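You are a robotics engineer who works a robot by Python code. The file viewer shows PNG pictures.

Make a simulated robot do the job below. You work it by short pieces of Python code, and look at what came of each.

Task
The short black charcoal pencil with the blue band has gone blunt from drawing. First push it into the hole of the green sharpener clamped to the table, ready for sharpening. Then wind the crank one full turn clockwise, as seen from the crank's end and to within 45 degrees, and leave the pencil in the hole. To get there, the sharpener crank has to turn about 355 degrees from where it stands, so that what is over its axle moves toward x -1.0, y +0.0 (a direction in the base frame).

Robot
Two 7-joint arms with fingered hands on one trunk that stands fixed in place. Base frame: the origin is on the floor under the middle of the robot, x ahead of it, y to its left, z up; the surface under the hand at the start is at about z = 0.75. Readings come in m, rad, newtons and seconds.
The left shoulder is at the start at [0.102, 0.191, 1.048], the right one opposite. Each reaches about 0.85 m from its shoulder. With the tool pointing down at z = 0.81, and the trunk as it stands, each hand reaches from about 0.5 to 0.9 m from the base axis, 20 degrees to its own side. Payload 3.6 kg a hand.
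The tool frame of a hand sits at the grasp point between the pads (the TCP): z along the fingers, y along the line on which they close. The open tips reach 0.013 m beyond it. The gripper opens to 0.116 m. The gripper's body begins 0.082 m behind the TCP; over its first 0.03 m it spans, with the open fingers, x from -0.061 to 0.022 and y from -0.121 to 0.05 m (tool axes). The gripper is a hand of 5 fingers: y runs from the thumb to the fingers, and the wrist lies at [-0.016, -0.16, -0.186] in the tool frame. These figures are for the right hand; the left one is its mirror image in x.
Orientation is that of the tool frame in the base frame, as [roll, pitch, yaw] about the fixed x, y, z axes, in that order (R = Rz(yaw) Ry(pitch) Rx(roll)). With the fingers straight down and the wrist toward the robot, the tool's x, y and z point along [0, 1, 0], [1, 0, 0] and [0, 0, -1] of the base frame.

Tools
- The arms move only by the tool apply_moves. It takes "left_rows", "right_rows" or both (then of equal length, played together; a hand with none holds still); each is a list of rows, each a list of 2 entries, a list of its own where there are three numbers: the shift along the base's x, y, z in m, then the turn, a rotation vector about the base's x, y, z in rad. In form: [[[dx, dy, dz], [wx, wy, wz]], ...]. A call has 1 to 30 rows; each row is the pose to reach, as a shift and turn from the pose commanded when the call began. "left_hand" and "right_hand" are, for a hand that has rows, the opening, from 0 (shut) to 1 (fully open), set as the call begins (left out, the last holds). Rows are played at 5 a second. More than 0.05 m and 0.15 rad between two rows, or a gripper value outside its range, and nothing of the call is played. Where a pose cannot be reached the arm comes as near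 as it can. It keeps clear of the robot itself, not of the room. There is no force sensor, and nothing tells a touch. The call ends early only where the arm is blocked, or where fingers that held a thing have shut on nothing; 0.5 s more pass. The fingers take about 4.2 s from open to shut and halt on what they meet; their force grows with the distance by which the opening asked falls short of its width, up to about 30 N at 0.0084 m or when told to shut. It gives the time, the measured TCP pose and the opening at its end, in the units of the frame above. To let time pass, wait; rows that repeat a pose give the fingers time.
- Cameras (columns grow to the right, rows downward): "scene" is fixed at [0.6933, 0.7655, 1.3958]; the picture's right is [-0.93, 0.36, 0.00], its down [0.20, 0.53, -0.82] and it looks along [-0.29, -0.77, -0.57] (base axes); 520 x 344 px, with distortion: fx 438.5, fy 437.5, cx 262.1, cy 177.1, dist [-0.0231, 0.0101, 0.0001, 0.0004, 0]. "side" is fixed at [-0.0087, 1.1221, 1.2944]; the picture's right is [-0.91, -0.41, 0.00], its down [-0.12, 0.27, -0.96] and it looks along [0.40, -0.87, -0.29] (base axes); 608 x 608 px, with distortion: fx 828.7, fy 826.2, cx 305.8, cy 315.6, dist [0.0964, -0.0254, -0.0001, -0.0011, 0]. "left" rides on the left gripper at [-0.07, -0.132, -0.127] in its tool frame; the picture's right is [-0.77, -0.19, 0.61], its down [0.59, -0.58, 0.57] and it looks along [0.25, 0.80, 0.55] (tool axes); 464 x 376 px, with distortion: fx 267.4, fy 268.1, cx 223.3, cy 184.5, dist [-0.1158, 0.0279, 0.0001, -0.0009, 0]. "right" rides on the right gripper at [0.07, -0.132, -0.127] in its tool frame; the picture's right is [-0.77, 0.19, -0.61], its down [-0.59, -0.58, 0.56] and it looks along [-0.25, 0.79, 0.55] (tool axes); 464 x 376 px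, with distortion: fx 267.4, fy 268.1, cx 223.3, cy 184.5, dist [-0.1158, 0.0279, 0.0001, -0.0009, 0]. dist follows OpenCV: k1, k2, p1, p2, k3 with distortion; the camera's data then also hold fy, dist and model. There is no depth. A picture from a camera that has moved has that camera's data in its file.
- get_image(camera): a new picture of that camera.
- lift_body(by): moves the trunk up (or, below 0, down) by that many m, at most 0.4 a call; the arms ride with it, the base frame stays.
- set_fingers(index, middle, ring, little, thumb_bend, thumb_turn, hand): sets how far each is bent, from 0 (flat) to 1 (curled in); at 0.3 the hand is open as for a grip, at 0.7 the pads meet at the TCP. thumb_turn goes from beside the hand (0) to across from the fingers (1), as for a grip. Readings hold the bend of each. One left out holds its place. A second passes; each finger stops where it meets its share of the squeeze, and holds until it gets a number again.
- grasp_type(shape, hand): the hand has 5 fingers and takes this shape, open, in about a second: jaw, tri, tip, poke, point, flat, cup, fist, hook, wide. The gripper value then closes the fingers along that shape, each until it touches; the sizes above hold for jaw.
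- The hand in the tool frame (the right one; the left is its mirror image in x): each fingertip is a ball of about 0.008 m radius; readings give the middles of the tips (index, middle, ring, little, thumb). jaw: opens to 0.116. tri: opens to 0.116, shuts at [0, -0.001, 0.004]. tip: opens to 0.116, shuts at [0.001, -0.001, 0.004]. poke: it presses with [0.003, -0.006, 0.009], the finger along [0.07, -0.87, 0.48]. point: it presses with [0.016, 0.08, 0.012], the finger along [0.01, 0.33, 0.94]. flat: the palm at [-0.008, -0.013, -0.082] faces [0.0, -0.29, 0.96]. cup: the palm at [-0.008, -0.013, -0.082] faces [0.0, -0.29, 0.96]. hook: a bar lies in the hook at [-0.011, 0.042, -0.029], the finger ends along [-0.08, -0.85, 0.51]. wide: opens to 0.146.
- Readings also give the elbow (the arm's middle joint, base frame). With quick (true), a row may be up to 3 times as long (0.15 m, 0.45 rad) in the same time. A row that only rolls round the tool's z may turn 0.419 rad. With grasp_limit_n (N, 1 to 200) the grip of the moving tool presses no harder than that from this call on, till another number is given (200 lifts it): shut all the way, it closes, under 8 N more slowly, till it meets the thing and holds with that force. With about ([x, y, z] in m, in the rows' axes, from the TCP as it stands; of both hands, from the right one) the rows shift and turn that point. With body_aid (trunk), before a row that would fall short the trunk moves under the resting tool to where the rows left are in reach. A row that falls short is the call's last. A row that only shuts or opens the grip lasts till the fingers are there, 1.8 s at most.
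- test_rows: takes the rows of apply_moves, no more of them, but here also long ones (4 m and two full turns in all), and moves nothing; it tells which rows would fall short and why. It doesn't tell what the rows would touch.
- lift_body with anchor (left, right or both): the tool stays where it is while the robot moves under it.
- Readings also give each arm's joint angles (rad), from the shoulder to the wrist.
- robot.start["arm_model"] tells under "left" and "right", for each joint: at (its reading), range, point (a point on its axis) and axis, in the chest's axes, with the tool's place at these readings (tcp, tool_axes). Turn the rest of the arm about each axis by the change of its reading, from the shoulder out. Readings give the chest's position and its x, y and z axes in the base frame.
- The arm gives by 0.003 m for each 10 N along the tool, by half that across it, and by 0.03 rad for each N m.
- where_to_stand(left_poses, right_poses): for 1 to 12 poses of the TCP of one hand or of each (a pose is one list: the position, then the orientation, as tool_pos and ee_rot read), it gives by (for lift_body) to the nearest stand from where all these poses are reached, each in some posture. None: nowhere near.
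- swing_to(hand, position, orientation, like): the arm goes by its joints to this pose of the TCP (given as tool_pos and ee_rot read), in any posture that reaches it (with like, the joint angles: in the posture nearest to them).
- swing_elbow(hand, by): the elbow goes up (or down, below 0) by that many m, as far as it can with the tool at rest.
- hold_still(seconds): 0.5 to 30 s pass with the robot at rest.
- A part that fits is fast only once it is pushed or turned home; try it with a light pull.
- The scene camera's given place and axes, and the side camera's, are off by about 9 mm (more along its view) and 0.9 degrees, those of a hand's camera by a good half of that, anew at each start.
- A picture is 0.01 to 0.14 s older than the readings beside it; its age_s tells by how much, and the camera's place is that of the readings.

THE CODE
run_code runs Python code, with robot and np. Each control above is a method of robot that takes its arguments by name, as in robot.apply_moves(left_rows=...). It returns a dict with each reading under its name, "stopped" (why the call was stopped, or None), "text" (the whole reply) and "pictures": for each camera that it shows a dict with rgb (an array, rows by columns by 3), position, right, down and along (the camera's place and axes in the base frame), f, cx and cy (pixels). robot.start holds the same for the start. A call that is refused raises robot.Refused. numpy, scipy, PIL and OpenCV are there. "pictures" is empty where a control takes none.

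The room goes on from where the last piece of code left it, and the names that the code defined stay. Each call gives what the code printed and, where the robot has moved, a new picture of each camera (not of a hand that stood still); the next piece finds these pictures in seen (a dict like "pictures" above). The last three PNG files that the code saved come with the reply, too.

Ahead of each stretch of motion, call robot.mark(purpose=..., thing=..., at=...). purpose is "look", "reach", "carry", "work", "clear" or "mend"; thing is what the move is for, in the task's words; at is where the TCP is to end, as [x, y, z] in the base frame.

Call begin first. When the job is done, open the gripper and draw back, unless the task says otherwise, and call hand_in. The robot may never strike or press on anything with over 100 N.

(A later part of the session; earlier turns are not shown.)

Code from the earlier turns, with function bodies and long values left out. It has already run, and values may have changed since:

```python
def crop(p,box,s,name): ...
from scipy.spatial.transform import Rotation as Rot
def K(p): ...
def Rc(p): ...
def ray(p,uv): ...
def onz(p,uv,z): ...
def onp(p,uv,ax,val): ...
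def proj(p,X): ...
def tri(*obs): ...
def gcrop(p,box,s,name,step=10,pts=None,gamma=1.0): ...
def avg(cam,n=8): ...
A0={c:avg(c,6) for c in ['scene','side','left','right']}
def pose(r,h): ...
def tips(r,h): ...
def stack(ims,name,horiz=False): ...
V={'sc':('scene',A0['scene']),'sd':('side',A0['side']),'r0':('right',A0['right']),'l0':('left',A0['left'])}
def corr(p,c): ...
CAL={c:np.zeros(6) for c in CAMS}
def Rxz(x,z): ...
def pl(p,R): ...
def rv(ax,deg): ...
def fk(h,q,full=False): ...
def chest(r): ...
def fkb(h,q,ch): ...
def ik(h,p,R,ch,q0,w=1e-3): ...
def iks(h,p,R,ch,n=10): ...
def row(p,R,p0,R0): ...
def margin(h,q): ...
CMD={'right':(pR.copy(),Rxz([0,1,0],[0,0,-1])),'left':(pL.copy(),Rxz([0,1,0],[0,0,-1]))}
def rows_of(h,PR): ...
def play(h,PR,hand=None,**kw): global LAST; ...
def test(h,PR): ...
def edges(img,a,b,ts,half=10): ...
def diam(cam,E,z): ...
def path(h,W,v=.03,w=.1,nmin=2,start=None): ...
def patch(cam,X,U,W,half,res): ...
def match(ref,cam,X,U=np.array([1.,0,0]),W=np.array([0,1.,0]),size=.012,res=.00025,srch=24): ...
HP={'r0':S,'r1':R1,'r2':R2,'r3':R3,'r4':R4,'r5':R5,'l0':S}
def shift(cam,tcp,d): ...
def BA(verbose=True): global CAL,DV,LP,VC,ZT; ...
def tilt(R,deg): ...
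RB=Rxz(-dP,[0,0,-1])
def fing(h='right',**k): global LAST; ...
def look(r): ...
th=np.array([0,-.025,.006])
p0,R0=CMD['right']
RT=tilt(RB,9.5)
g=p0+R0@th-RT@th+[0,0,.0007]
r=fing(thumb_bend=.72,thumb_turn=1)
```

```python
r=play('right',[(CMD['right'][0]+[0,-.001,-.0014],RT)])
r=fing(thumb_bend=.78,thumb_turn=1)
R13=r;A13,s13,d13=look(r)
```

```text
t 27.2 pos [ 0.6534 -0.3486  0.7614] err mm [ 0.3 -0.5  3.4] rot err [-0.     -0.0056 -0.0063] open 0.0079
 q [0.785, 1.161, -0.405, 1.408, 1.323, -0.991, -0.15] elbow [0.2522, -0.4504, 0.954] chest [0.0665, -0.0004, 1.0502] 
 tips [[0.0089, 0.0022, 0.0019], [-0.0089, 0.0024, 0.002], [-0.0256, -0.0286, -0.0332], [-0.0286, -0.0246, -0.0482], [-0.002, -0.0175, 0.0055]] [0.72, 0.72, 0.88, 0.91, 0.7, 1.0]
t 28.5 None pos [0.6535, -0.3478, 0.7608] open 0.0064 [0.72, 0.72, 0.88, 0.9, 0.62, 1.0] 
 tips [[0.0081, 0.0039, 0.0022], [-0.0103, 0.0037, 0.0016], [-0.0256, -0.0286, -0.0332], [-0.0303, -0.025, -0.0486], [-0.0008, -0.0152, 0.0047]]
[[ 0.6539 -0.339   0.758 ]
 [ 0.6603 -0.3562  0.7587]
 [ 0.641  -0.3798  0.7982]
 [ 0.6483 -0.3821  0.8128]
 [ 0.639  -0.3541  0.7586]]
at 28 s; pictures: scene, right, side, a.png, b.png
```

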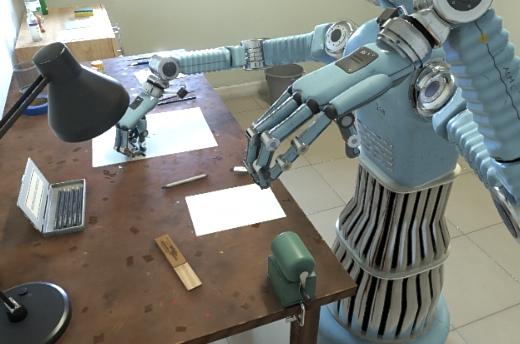

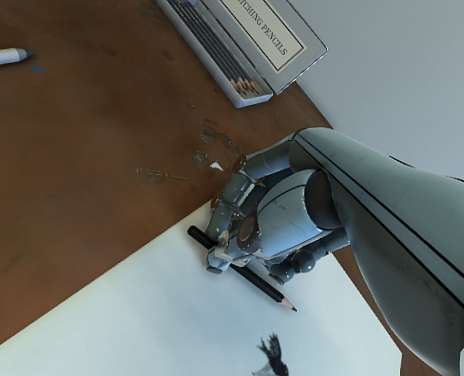

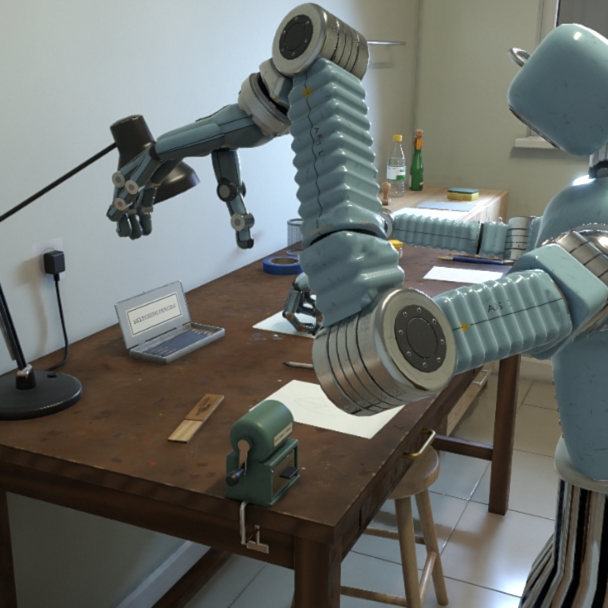

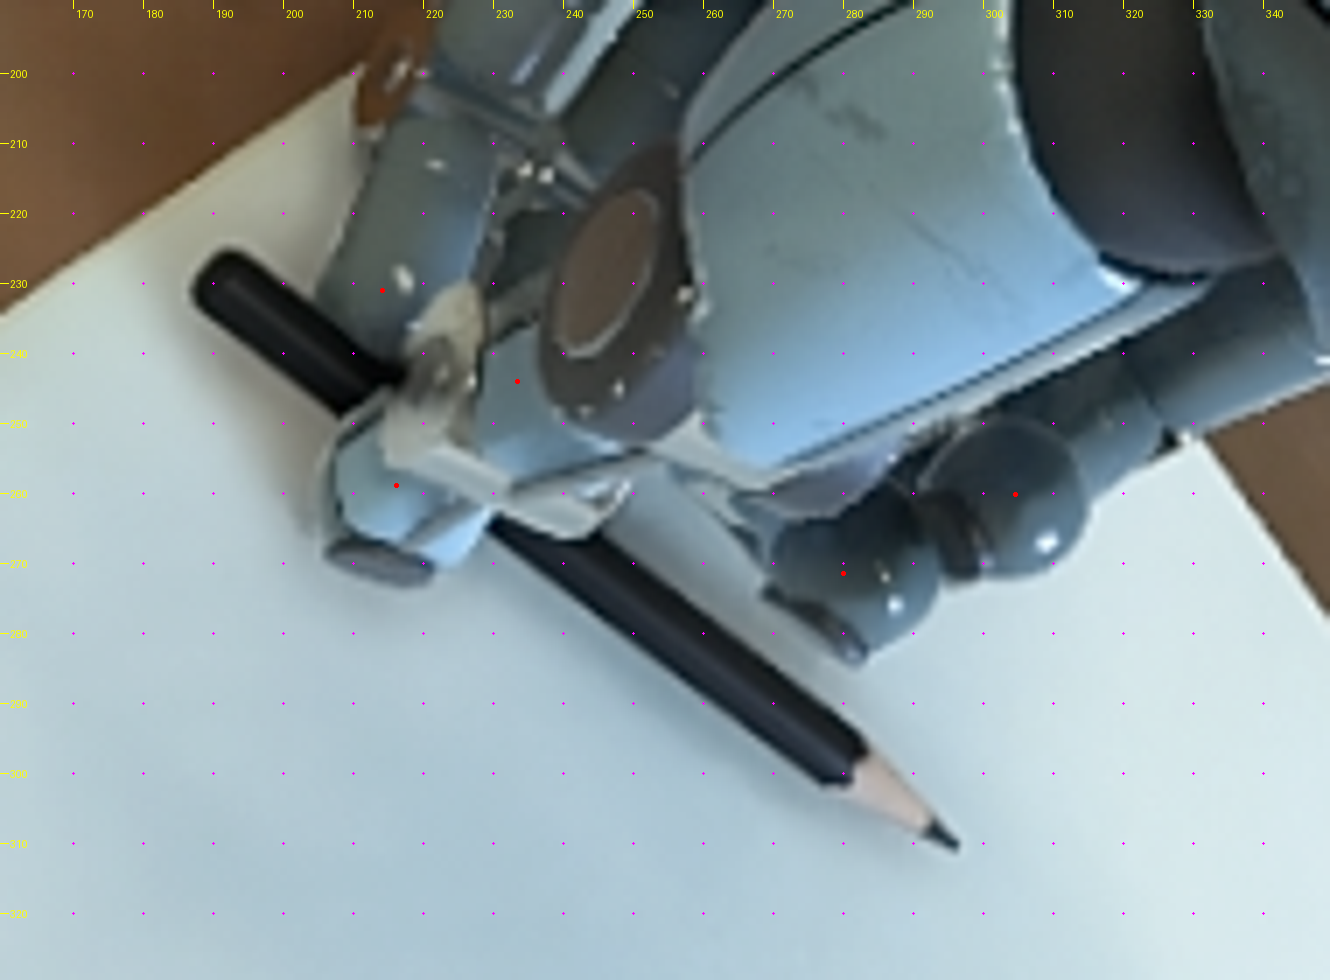

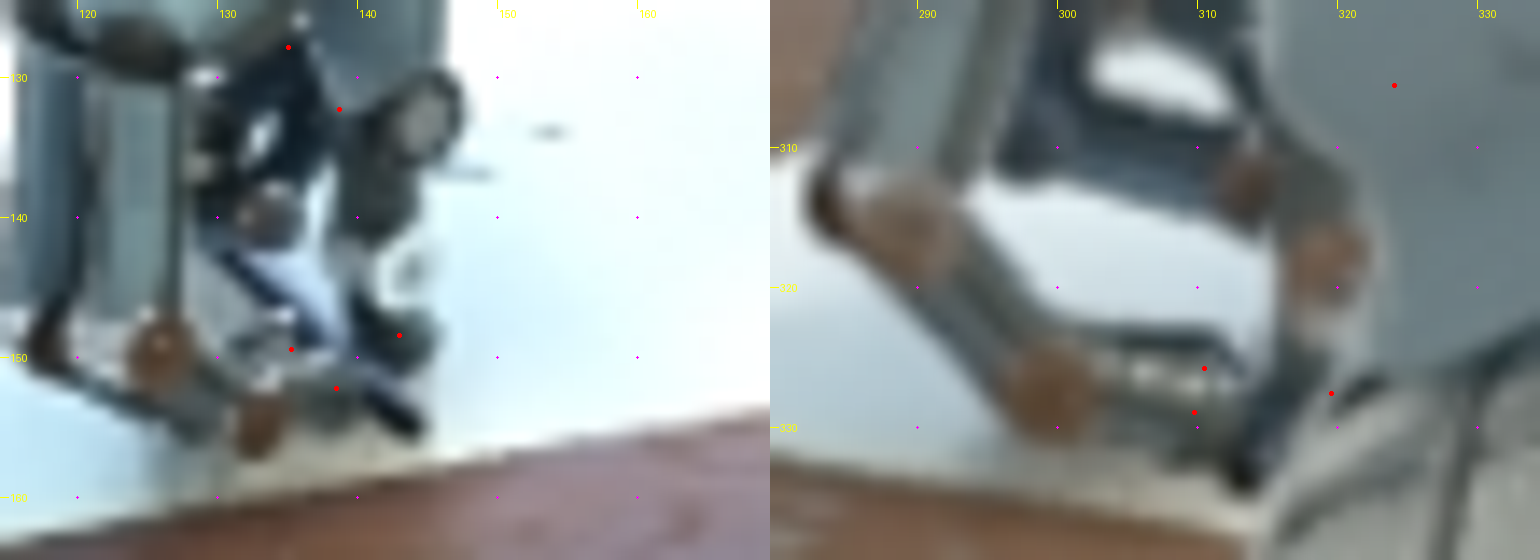

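```python
PL=.1128
def toolcam(h='right'):
    # mean camera pose in the tool frame
    ps=[];Rs=[]
    for v in V:
        if V[v][0]==h:
            p,R=pose(HP[v],h);c=corr(V[v][1],CAL[h]);ps.append(R.T@(c['position']-p));Rs.append(R.T@Rc(c));q=dict(c)
    q['position']=np.mean(ps,0);q['right'],q['down'],q['along']=Rot.from_matrix(Rs).mean().as_matrix().T
    print(np.std(ps,0));return q
TC=toolcam()
def inhand(ub,ut,xb=.023):
    b=onp(TC,ub,0,xb);o,d=ray(TC,ut)
    f=lambda s:np.linalg.norm(o+s*d-b)-PL
    from scipy.optimize import brentq
    s0=(b-o)@d;t=o+brentq(f,s0,1)*d;return b,t
print(inhand((188.5,232.5),(297.3,303.7)),inhand((190.5,228.7),(296.5,310.7),.0215))
robot.mark(purpose='carry',thing='short black charcoal pencil with the blue band',at=[.451,.07,.835])
r=play('right',path('right',[(CMD['right'][0]+[0,0,.015],RT)],v=.006))
R14=r;A14,s14,d14=look(r)
```

```text
[0.0008 0.0008 0.0004]
(array([ 0.023 , -0.0028,  0.0144]), array([-0.0897, -0.0051,  0.0105])) (array([0.0215, 0.0045, 0.0176]), array([-0.0901, -0.011 ,  0.0118]))
t 29.8 pos [ 0.653  -0.3467  0.7725] err mm [-0.1  1.4 -0.5] rot err [ 0.0009 -0.0052 -0.0053] open 0.0048
 q [0.791, 1.176, -0.396, 1.428, 1.332, -1.011, -0.136] elbow [0.252, -0.4511, 0.9595] chest [0.0673, -0.0007, 1.0501] 
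 tips [[0.0081, 0.0026, 0.0024], [-0.01, 0.005, 0.0018], [-0.0256, -0.0286, -0.0332], [-0.0303, -0.025, -0.0486], [-0.0026, -0.0147, 0.0036]] [0.72, 0.71, 0.88, 0.9, 0.63, 1.0]
[[ 0.6522 -0.3384  0.7697]
 [ 0.6609 -0.3544  0.7699]
 [ 0.6406 -0.3787  0.8099]
 [ 0.6478 -0.381   0.8245]
 [ 0.6398 -0.3545  0.7713]]
at 30 s; pictures: scene, right, side, a.png, b.png
```

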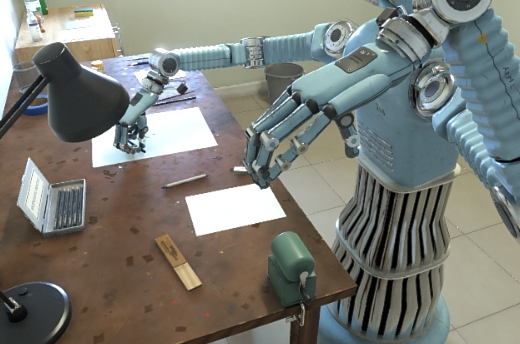

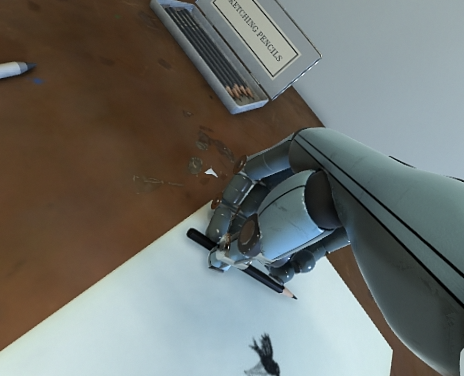

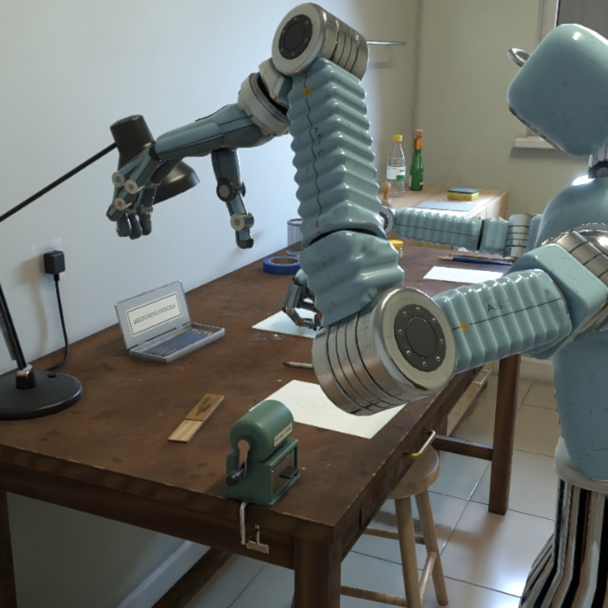

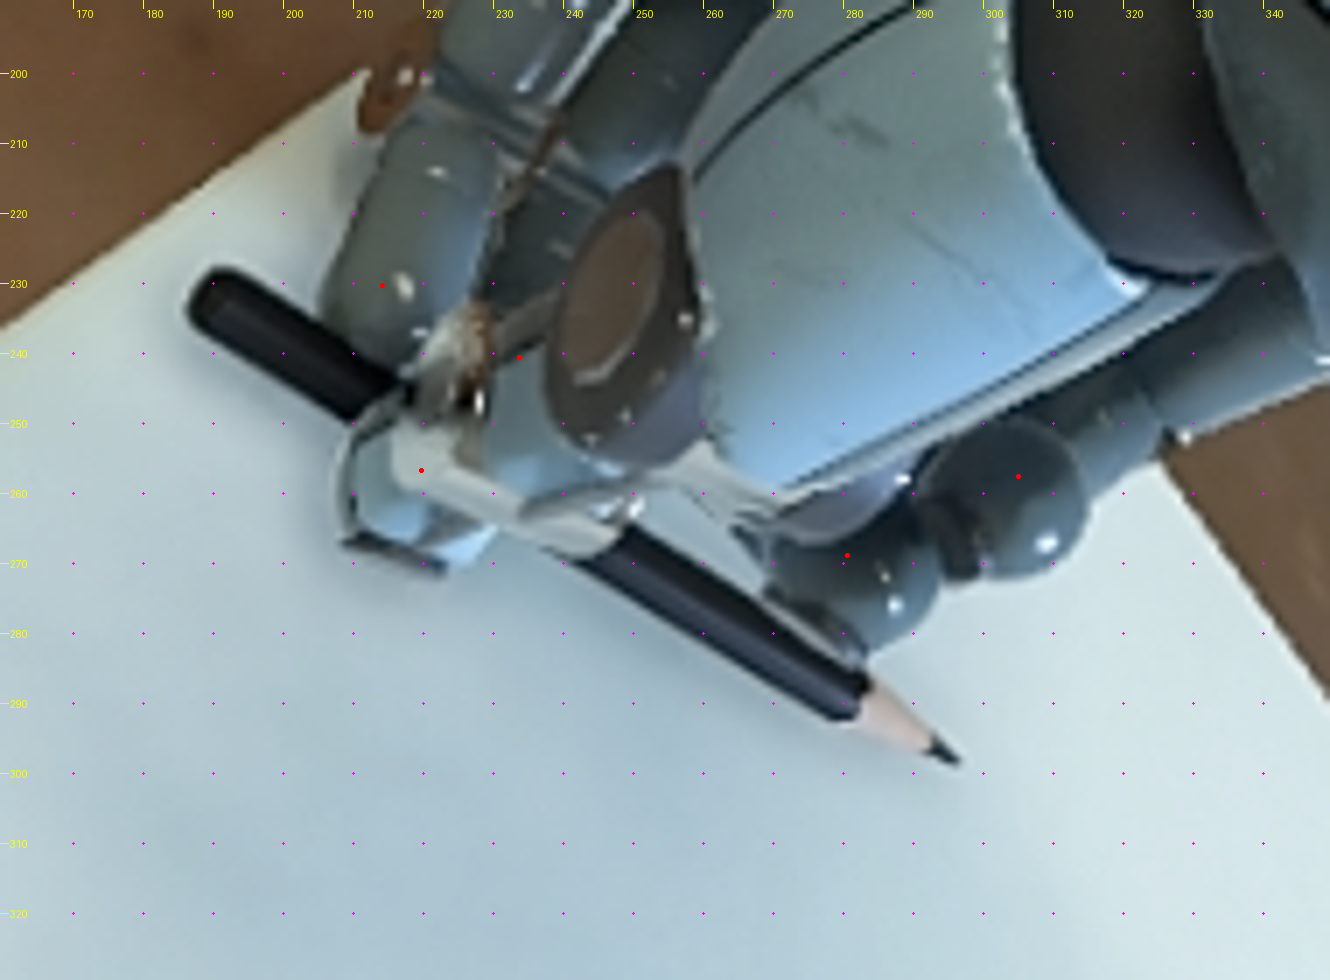

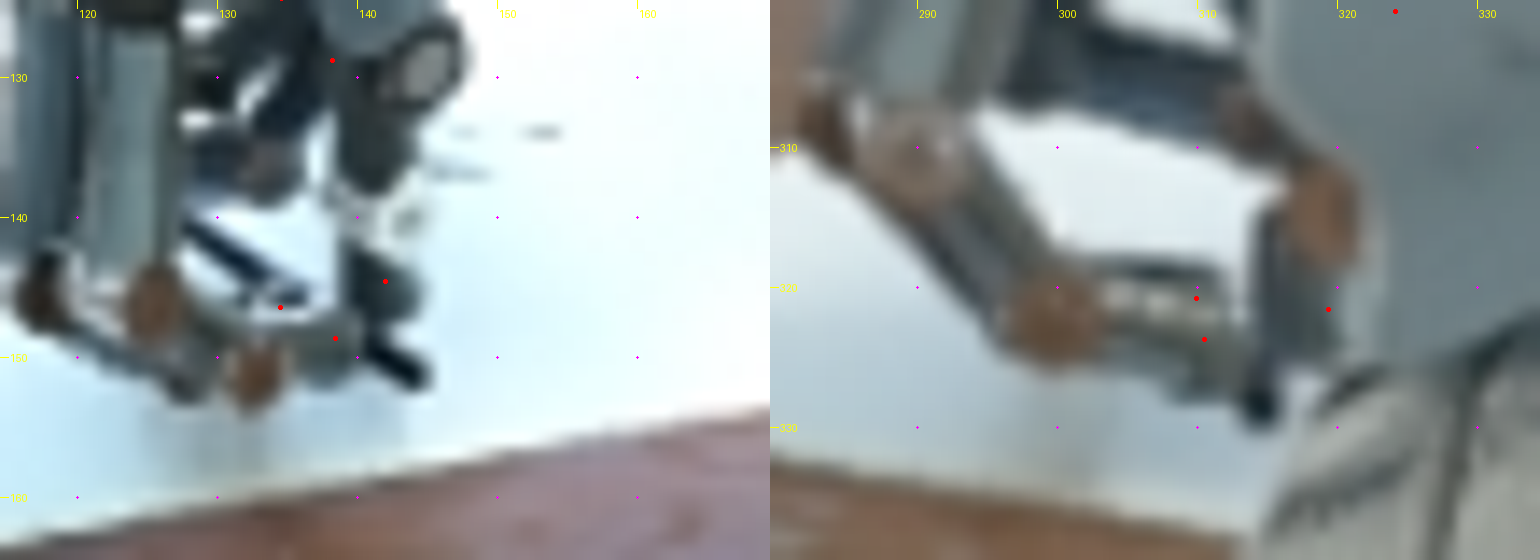

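```python
c14=corr(A14,CAL['right']);p,R=pose(R14,'right')
X,e=tri((c14,(189.8,231.3)),(VC['sd'],(314.5,328.5)),(VC['sc'],(144.5,151.5)));print('butt',X,e,(X-p)@R)
print(inhand((189.8,231.3),(296.7,298.7),((X-p)@R)[0]))
# drum model overlay
def drum(x,z,y0,y1,rad,yaw=0):
    t=np.linspace(0,2*np.pi,48);o=[]
    for y in(y0,y1): o+=[np.c_[x+rad*np.cos(t)+yaw*(y-.304),0*t+y,z+rad*np.sin(t)]]
    return np.vstack(o)
D=drum(.4507,.8325,.213,.29,.028)
stack([gcrop(A0['side'],(215,390,305,480),8,'a.png',gamma=.6,pts=proj(VC['sd'],D)),gcrop(A0['scene'],(260,222,325,287),11,'a.png',gamma=.7,pts=proj(VC['sc'],D))],'a.png',True)
def Raz(az,a): return tilt(Rxz(rv([0,0,1],az)@np.array([0,1.,0]),[0,0,-1]),a)
p0,R0=CMD['right'];az0=np.degrees(np.arctan2(R0[1,1],R0[0,1]));print(az0)
for a,am in((20,5),(30,5),(30,15),(40,5),(40,15)):
    W=[([.60,-.25,.80],Raz(70,am)),([.52,-.1,.825],Raz(130,am)),([.446,.06,.838],Raz(180,a)),([.446,.175,.838],Raz(180,a))]
    print(a,am,robot.test_rows(right_rows=rows_of('right',W))['text'].split('\n')[0])
```

```text
butt [ 0.6383 -0.3273  0.7643] [array([-0.2, -0.2]), array([0. , 0.3]), array([-0.1, -0.2])] [ 0.0234 -0.0055  0.0092]
(array([ 0.0234, -0.0036,  0.0117]), array([-0.0894, -0.0004,  0.0108]))
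20.94352264863256
20 5 every row is in reach
30 5 every row is in reach
30 15 every row is in reach
40 5 every row is in reach
40 15 every row is in reach
at 30 s; pictures: scene, side, a.png
```

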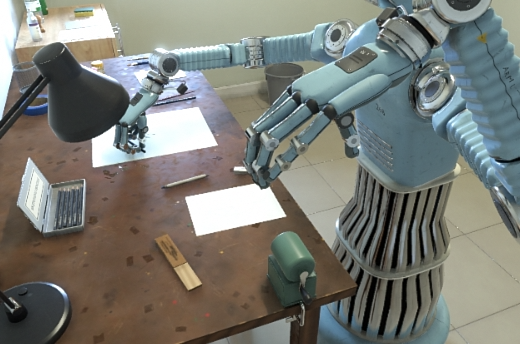

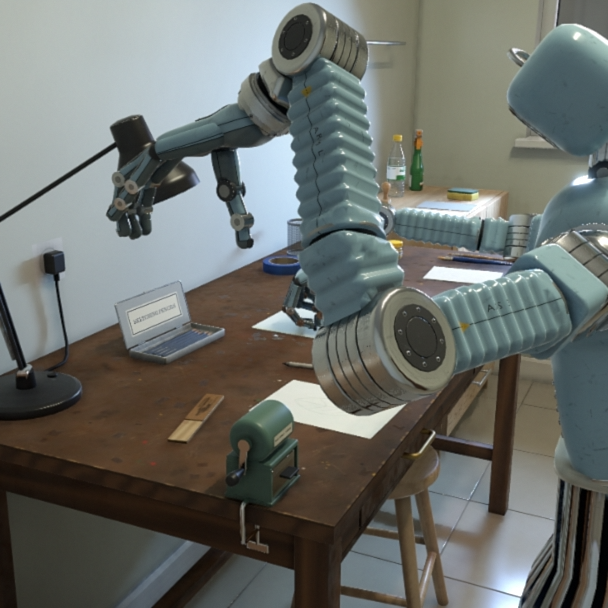

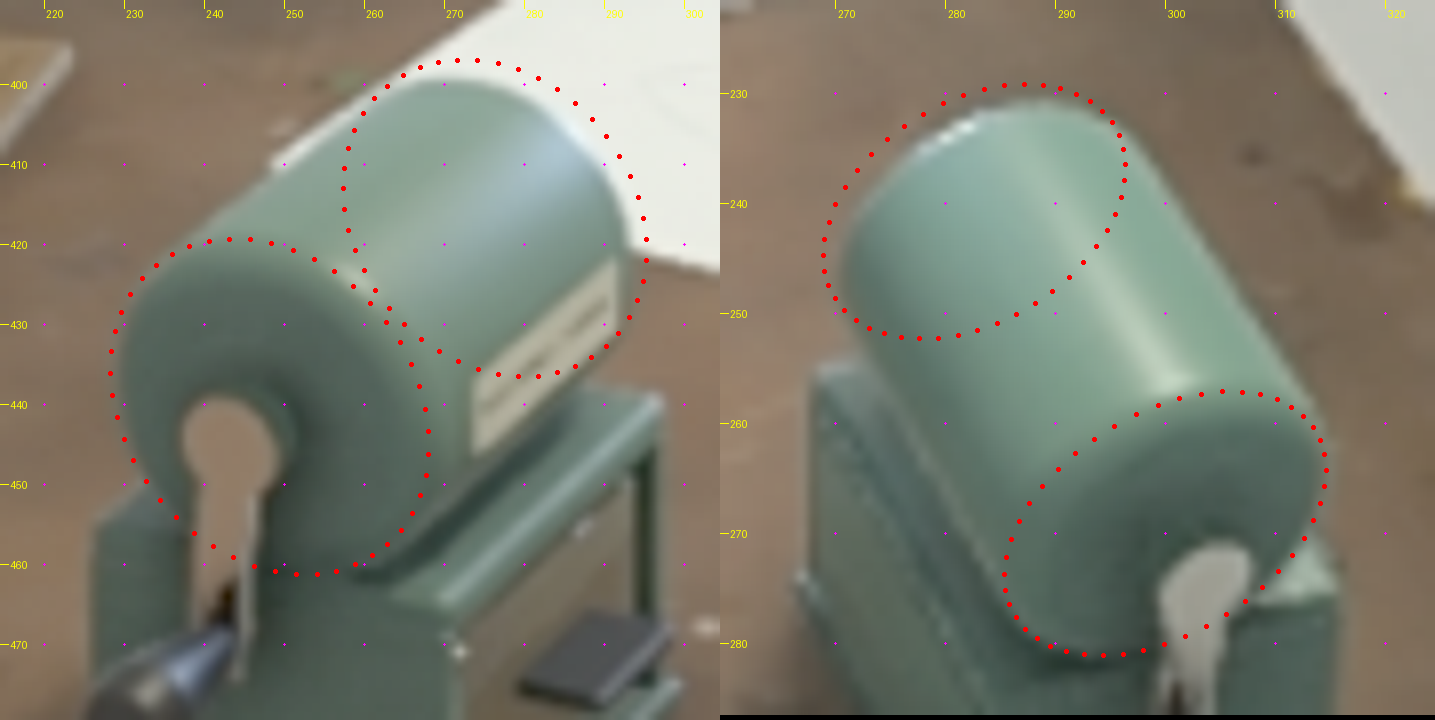

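```python
W1=[([.615,-.28,.795],Raz(58,12)),([.56,-.18,.805],Raz(100,15))]
W2=[([.50,-.07,.825],Raz(140,20)),([.446,.06,.838],Raz(180,35))]
PR=path('right',W1,v=.04,w=.135)
print(len(PR),robot.test_rows(right_rows=rows_of('right',PR+W2+[([.446,.18,.838],Raz(180,35))]))['text'].split('\n')[0])
r=play('right',PR)
R15=r;A15=avg('right',3)
stack([gcrop(X,(170,200,330,320),5.5,'a.png',gamma=.8) for X in(A14,A15)],'a.png')
```

```text
13 every row is in reach
t 32.9 pos [ 0.5594 -0.1807  0.8032] err mm [-0.6 -0.7 -1.8] rot err [ 0.0033  0.0057 -0.001 ] open 0.0047
 q [1.093, 0.948, -0.52, 1.393, 1.721, -1.642, -1.18] elbow [0.3317, -0.388, 0.958] chest [0.0673, -0.0006, 1.0501] 
 tips [[0.0081, 0.0026, 0.0024], [-0.01, 0.005, 0.0018], [-0.0256, -0.0286, -0.0332], [-0.0303, -0.025, -0.0486], [-0.0026, -0.0147, 0.0036]] [0.72, 0.71, 0.88, 0.9, 0.63, 1.0]
at 33 s; pictures: scene, right, side, a.png
```

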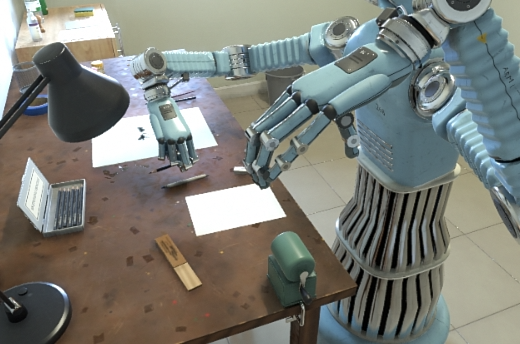

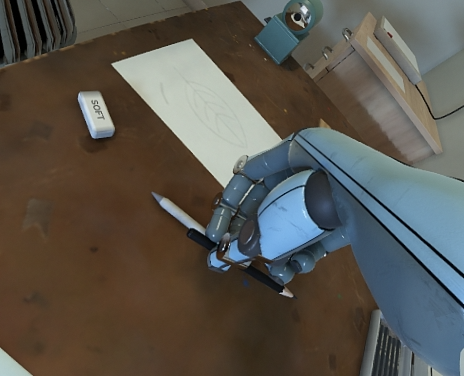

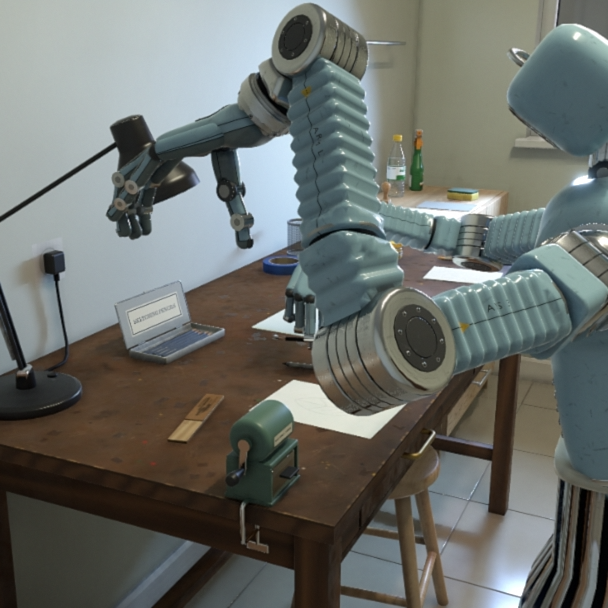

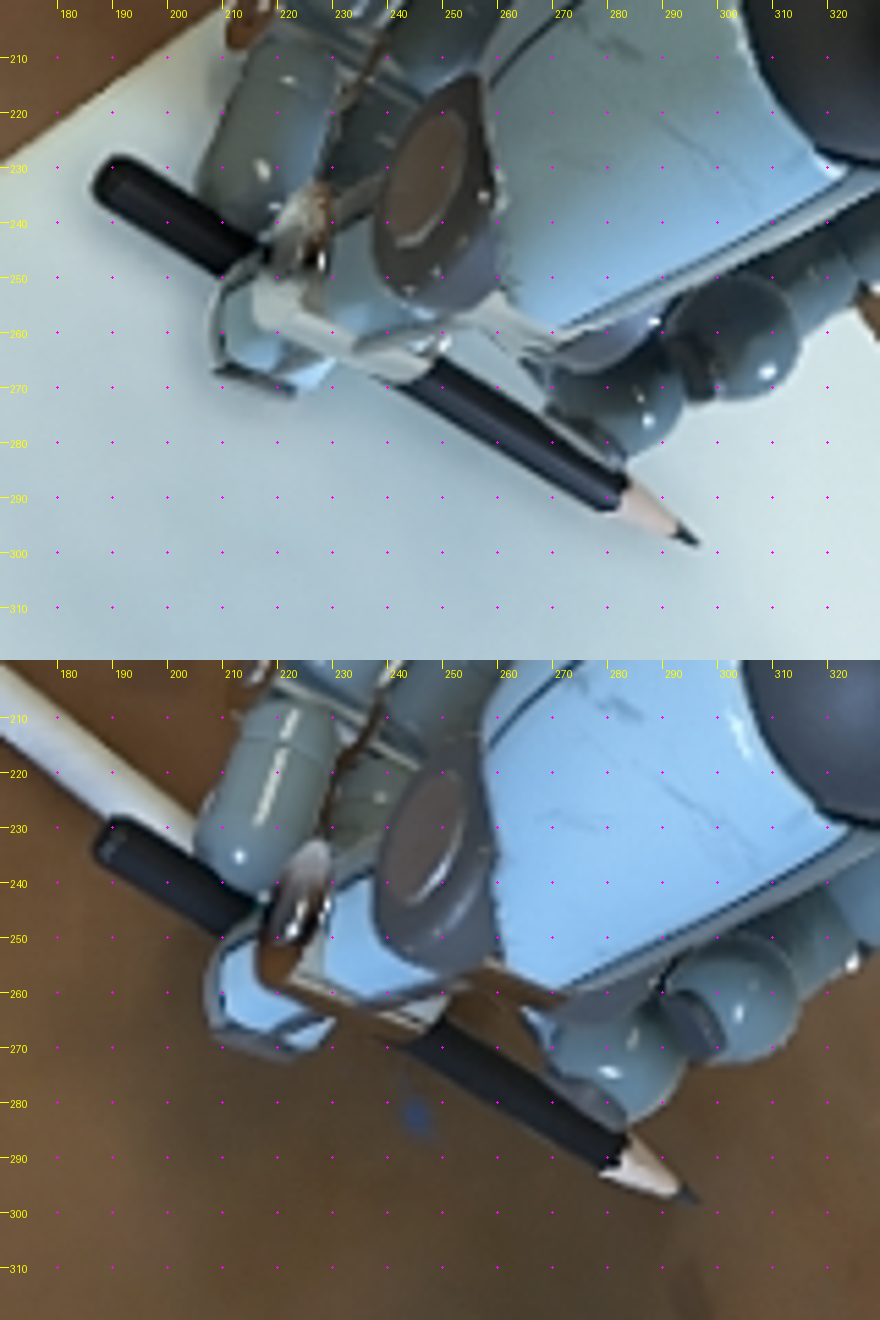

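```python
A15=avg('right',6);s15=avg('scene',6);d15=avg('side',6)
c15=corr(A15,CAL['right'])
gcrop(A15,(245,0,335,75),14,'a.png',gamma=.7,pts=proj(c15,[.4503,.215,.8325]))
stack([gcrop(s15,(140,145,205,185),16,'b.png',gamma=.8),gcrop(d15,(260,318,325,352),16,'b.png',gamma=.6)],'b.png')
pts=proj(c15,np.array(list(LP.values())))
gcrop(A15,(0,0,464,376),3,'c.png',gamma=.7,pts=pts,step=20)
print({n:np.round(p,1).tolist() for n,p in zip(LP,pts) if 0<p[0]<464 and 0<p[1]<376})
```

```text
{'pA': [243.5, 209.9], 'pB': [288.2, 148.3], 'pC': [191.0, 39.5], 'wd': [260.2, 214.5], 'y1': [376.8, 266.5], 'y2': [343.9, 176.4], 'r1': [339.6, 137.7], 'r2': [328.4, 109.0], 's1': [330.7, 128.3], 's2': [320.2, 118.5], 's3': [326.2, 195.0], 's4': [313.0, 183.7], 'lb2': [430.9, 364.2], 'tc': [239.5, 0.8], 'hub': [310.0, 10.9], 'knob': [300.2, 24.6], 'bl': [246.2, 283.9], 'g1': [339.5, 296.8], 'g2': [281.3, 166.7], 'w2': [287.2, 156.8], 'm_wd': [260.1, 214.4], 'm_bl': [244.2, 286.3], 'm_pA': [243.7, 209.9], 'm_d1': [298.1, 245.8], 'm_d2': [331.5, 238.0], 'm_d3': [332.9, 360.9], 'm_g': [281.4, 166.6], 'm_d5': [296.8, 316.3]}
at 33 s; pictures: a.png, b.png, c.png
```

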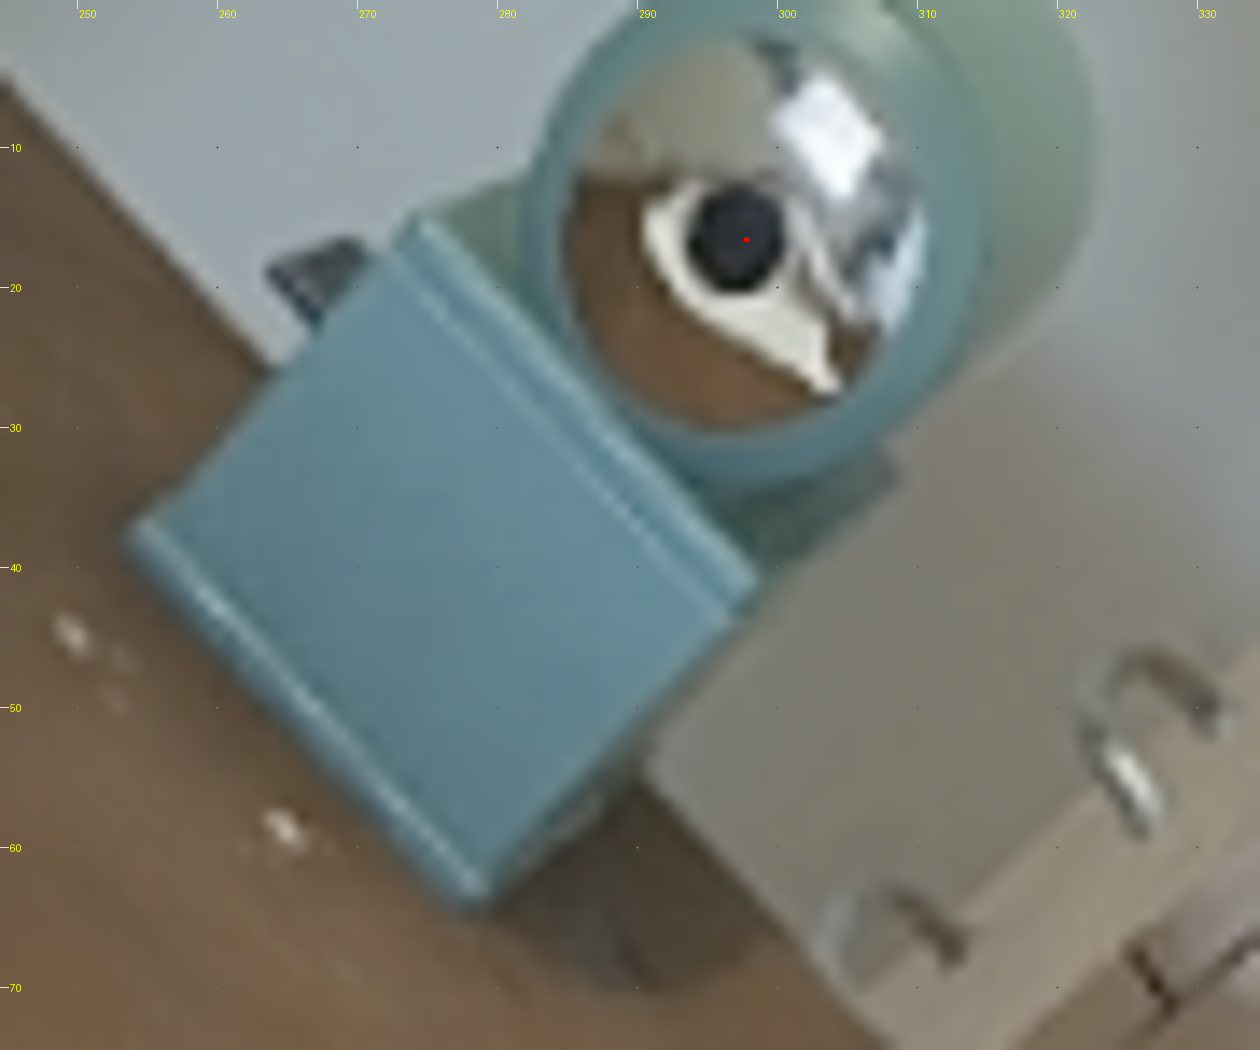

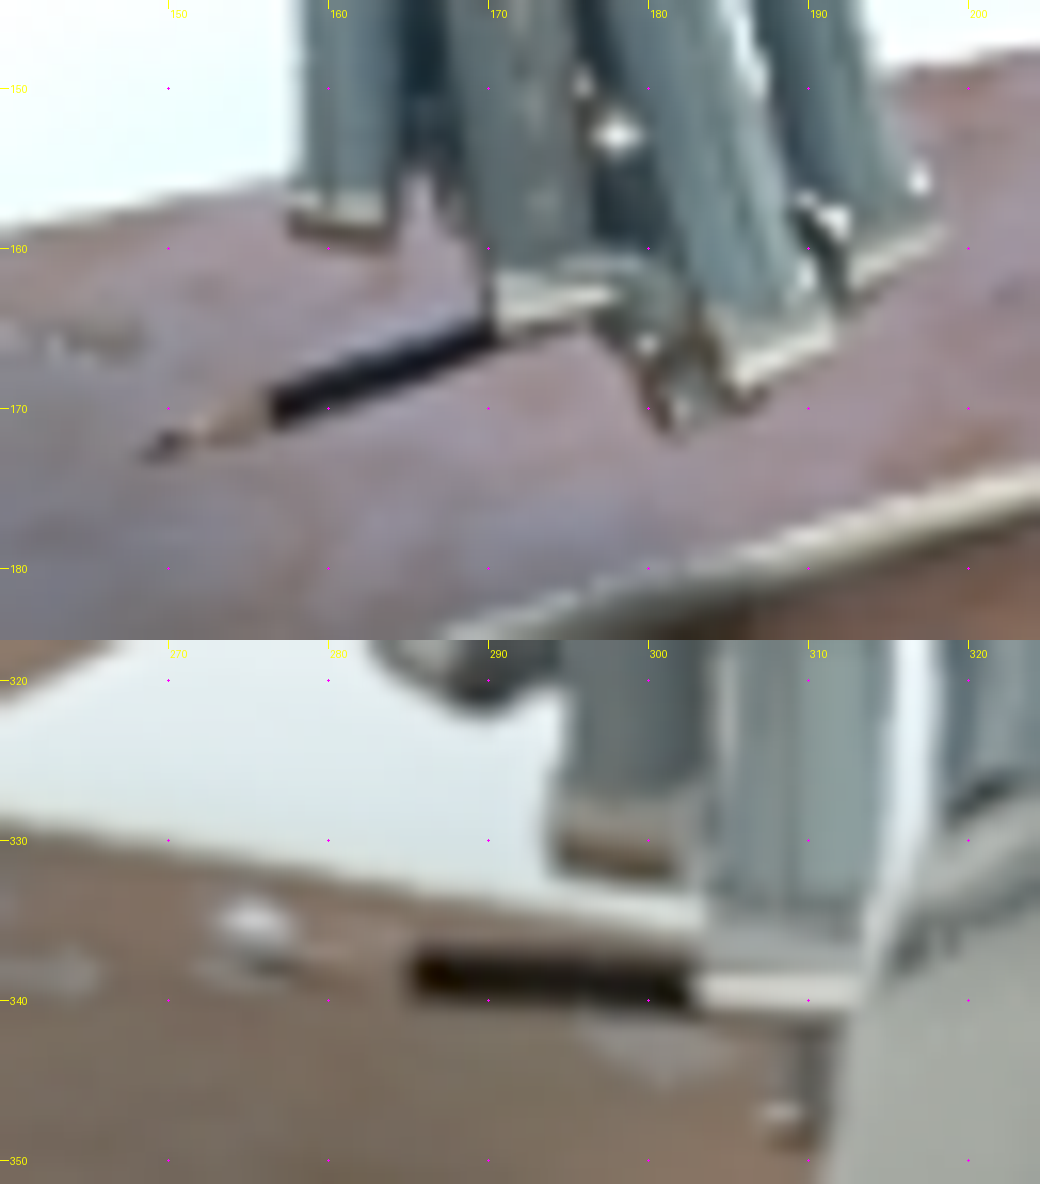

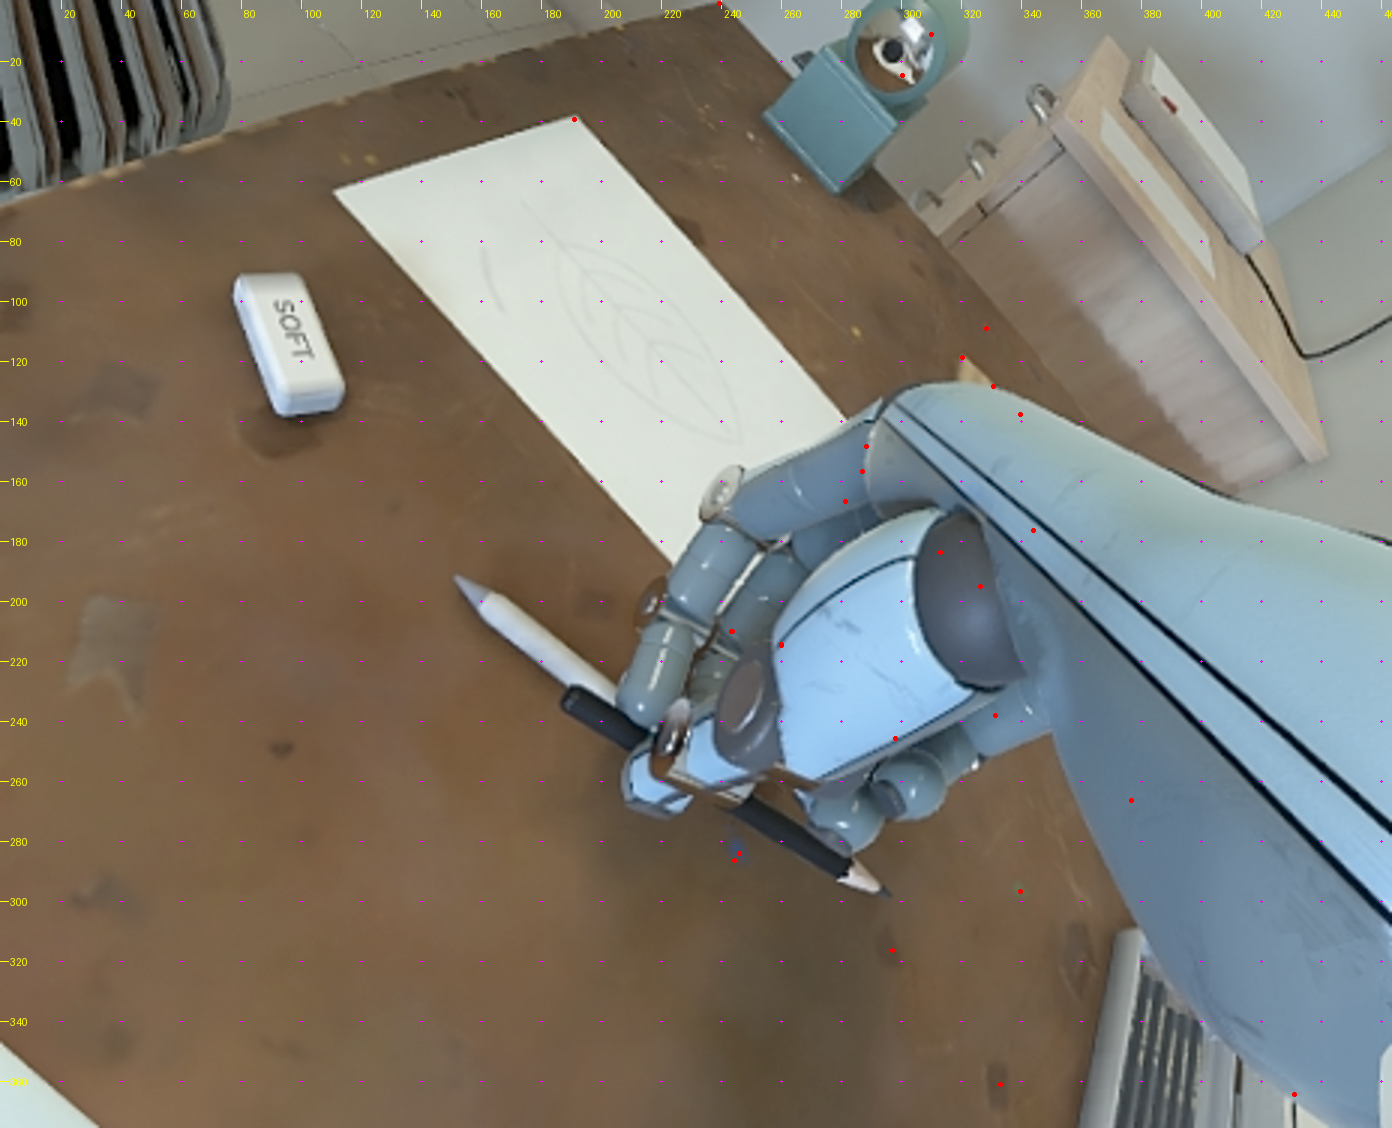

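```python
p,R=pose(R15,'right')
Xc,e=tri((c15,(281,289)),(VC['sd'],(285.3,338.4)),(VC['sc'],(156.4,170.1)));print('cone',Xc,e,(Xc-p)@R)
Xt,e=tri((c15,(296.7,298.5)),(VC['sc'],(148.3,173)));print('tip',Xt,e,(Xt-p)@R)
print('hole',onp(c15,(297.1,16.5),1,.215))
bT=np.array([.0234,-.0055,.0092]);cT=(Xc-p)@R;dT=(cT-bT)/np.linalg.norm(cT-bT);tT=bT+PL*dT;print(dT,tT,np.linalg.norm(cT-bT))
def aim(tip,a,dT,tT,axis=np.array([0,1.,0])):
    R=Raz(180,a);d=R@dT;w=np.cross(d,axis);R=Rot.from_rotvec(w/np.linalg.norm(w)*np.arcsin(np.linalg.norm(w))).as_matrix()@R
    return np.array(tip)-R@tT,R
H=np.array([.4503,.215,.8325])
pre=aim(H-[0,.06,0],35,dT,tT);print(pre)
PR=path('right',[([.50,-.07,.825],Raz(140,20)),pre],v=.04,w=.125)
t=robot.test_rows(right_rows=rows_of('right',PR+[aim(H+[0,.06,0],35,dT,tT)]))['text'].split('\n')[0];print(len(PR),t)
if t.startswith('every') and abs(dT[0])>.98:
    robot.mark(purpose='carry',thing='short black charcoal pencil with the blue band',at=[float(x) for x in pre[0]])
    r=play('right',PR)
    R16=r;A16=avg('right',6);s16=avg('scene',6);d16=avg('side',6)
    c16=corr(A16,CAL['right']);p,R=pose(r,'right');Q=np.array([p+R@tT,p+R@cT,p+R@bT,H])
    gcrop(A16,(170,200,400,376),6,'a.png',gamma=.8,pts=proj(c16,Q))
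    stack([gcrop(s16,(235,185,300,245),11,'b.png',gamma=.8,pts=proj(VC['sc'],Q)),gcrop(d16,(270,360,335,420),11,'b.png',gamma=.7,pts=proj(VC['sd'],Q))],'b.png',True)
```

```text
cone [ 0.627  -0.1728  0.7945] [array([-0. , -0.1]), array([ 0.2, -0.2]), array([-0.1,  0.2])] [-0.068  -0.0016  0.0091]
tip [ 0.6471 -0.1683  0.7938] [array([0.5, 0.5]), array([0.2, 0.1])] [-0.0886 -0.0006  0.0094]
hole [0.4493 0.215  0.8318]
[-0.9991  0.0427 -0.001 ] [-0.0893 -0.0007  0.0091] 0.09151573594415528
(array([0.4414, 0.0658, 0.8374]), array([[-0.0356, -0.8184,  0.5736],
       [-0.9991,  0.0427, -0.001 ],
       [-0.0236, -0.5731, -0.8192]]))
14 every row is in reach
t 36.1 pos [0.4419 0.0673 0.836 ] err mm [ 0.5  1.5 -1.4] rot err [ 0.0034 -0.0003  0.0004] open 0.0047
 q [1.627, 0.476, -1.073, 1.686, 1.705, -1.733, -1.557] elbow [0.4205, -0.2055, 1.0337] chest [0.0661, 0.0012, 1.0521] 
 tips [[0.0081, 0.0026, 0.0024], [-0.01, 0.005, 0.0018], [-0.0256, -0.0286, -0.0332], [-0.0303, -0.025, -0.0486], [-0.0026, -0.0147, 0.0036]] [0.72, 0.71, 0.88, 0.9, 0.63, 1.0]
at 36 s; pictures: scene, right, side, a.png, b.png
```

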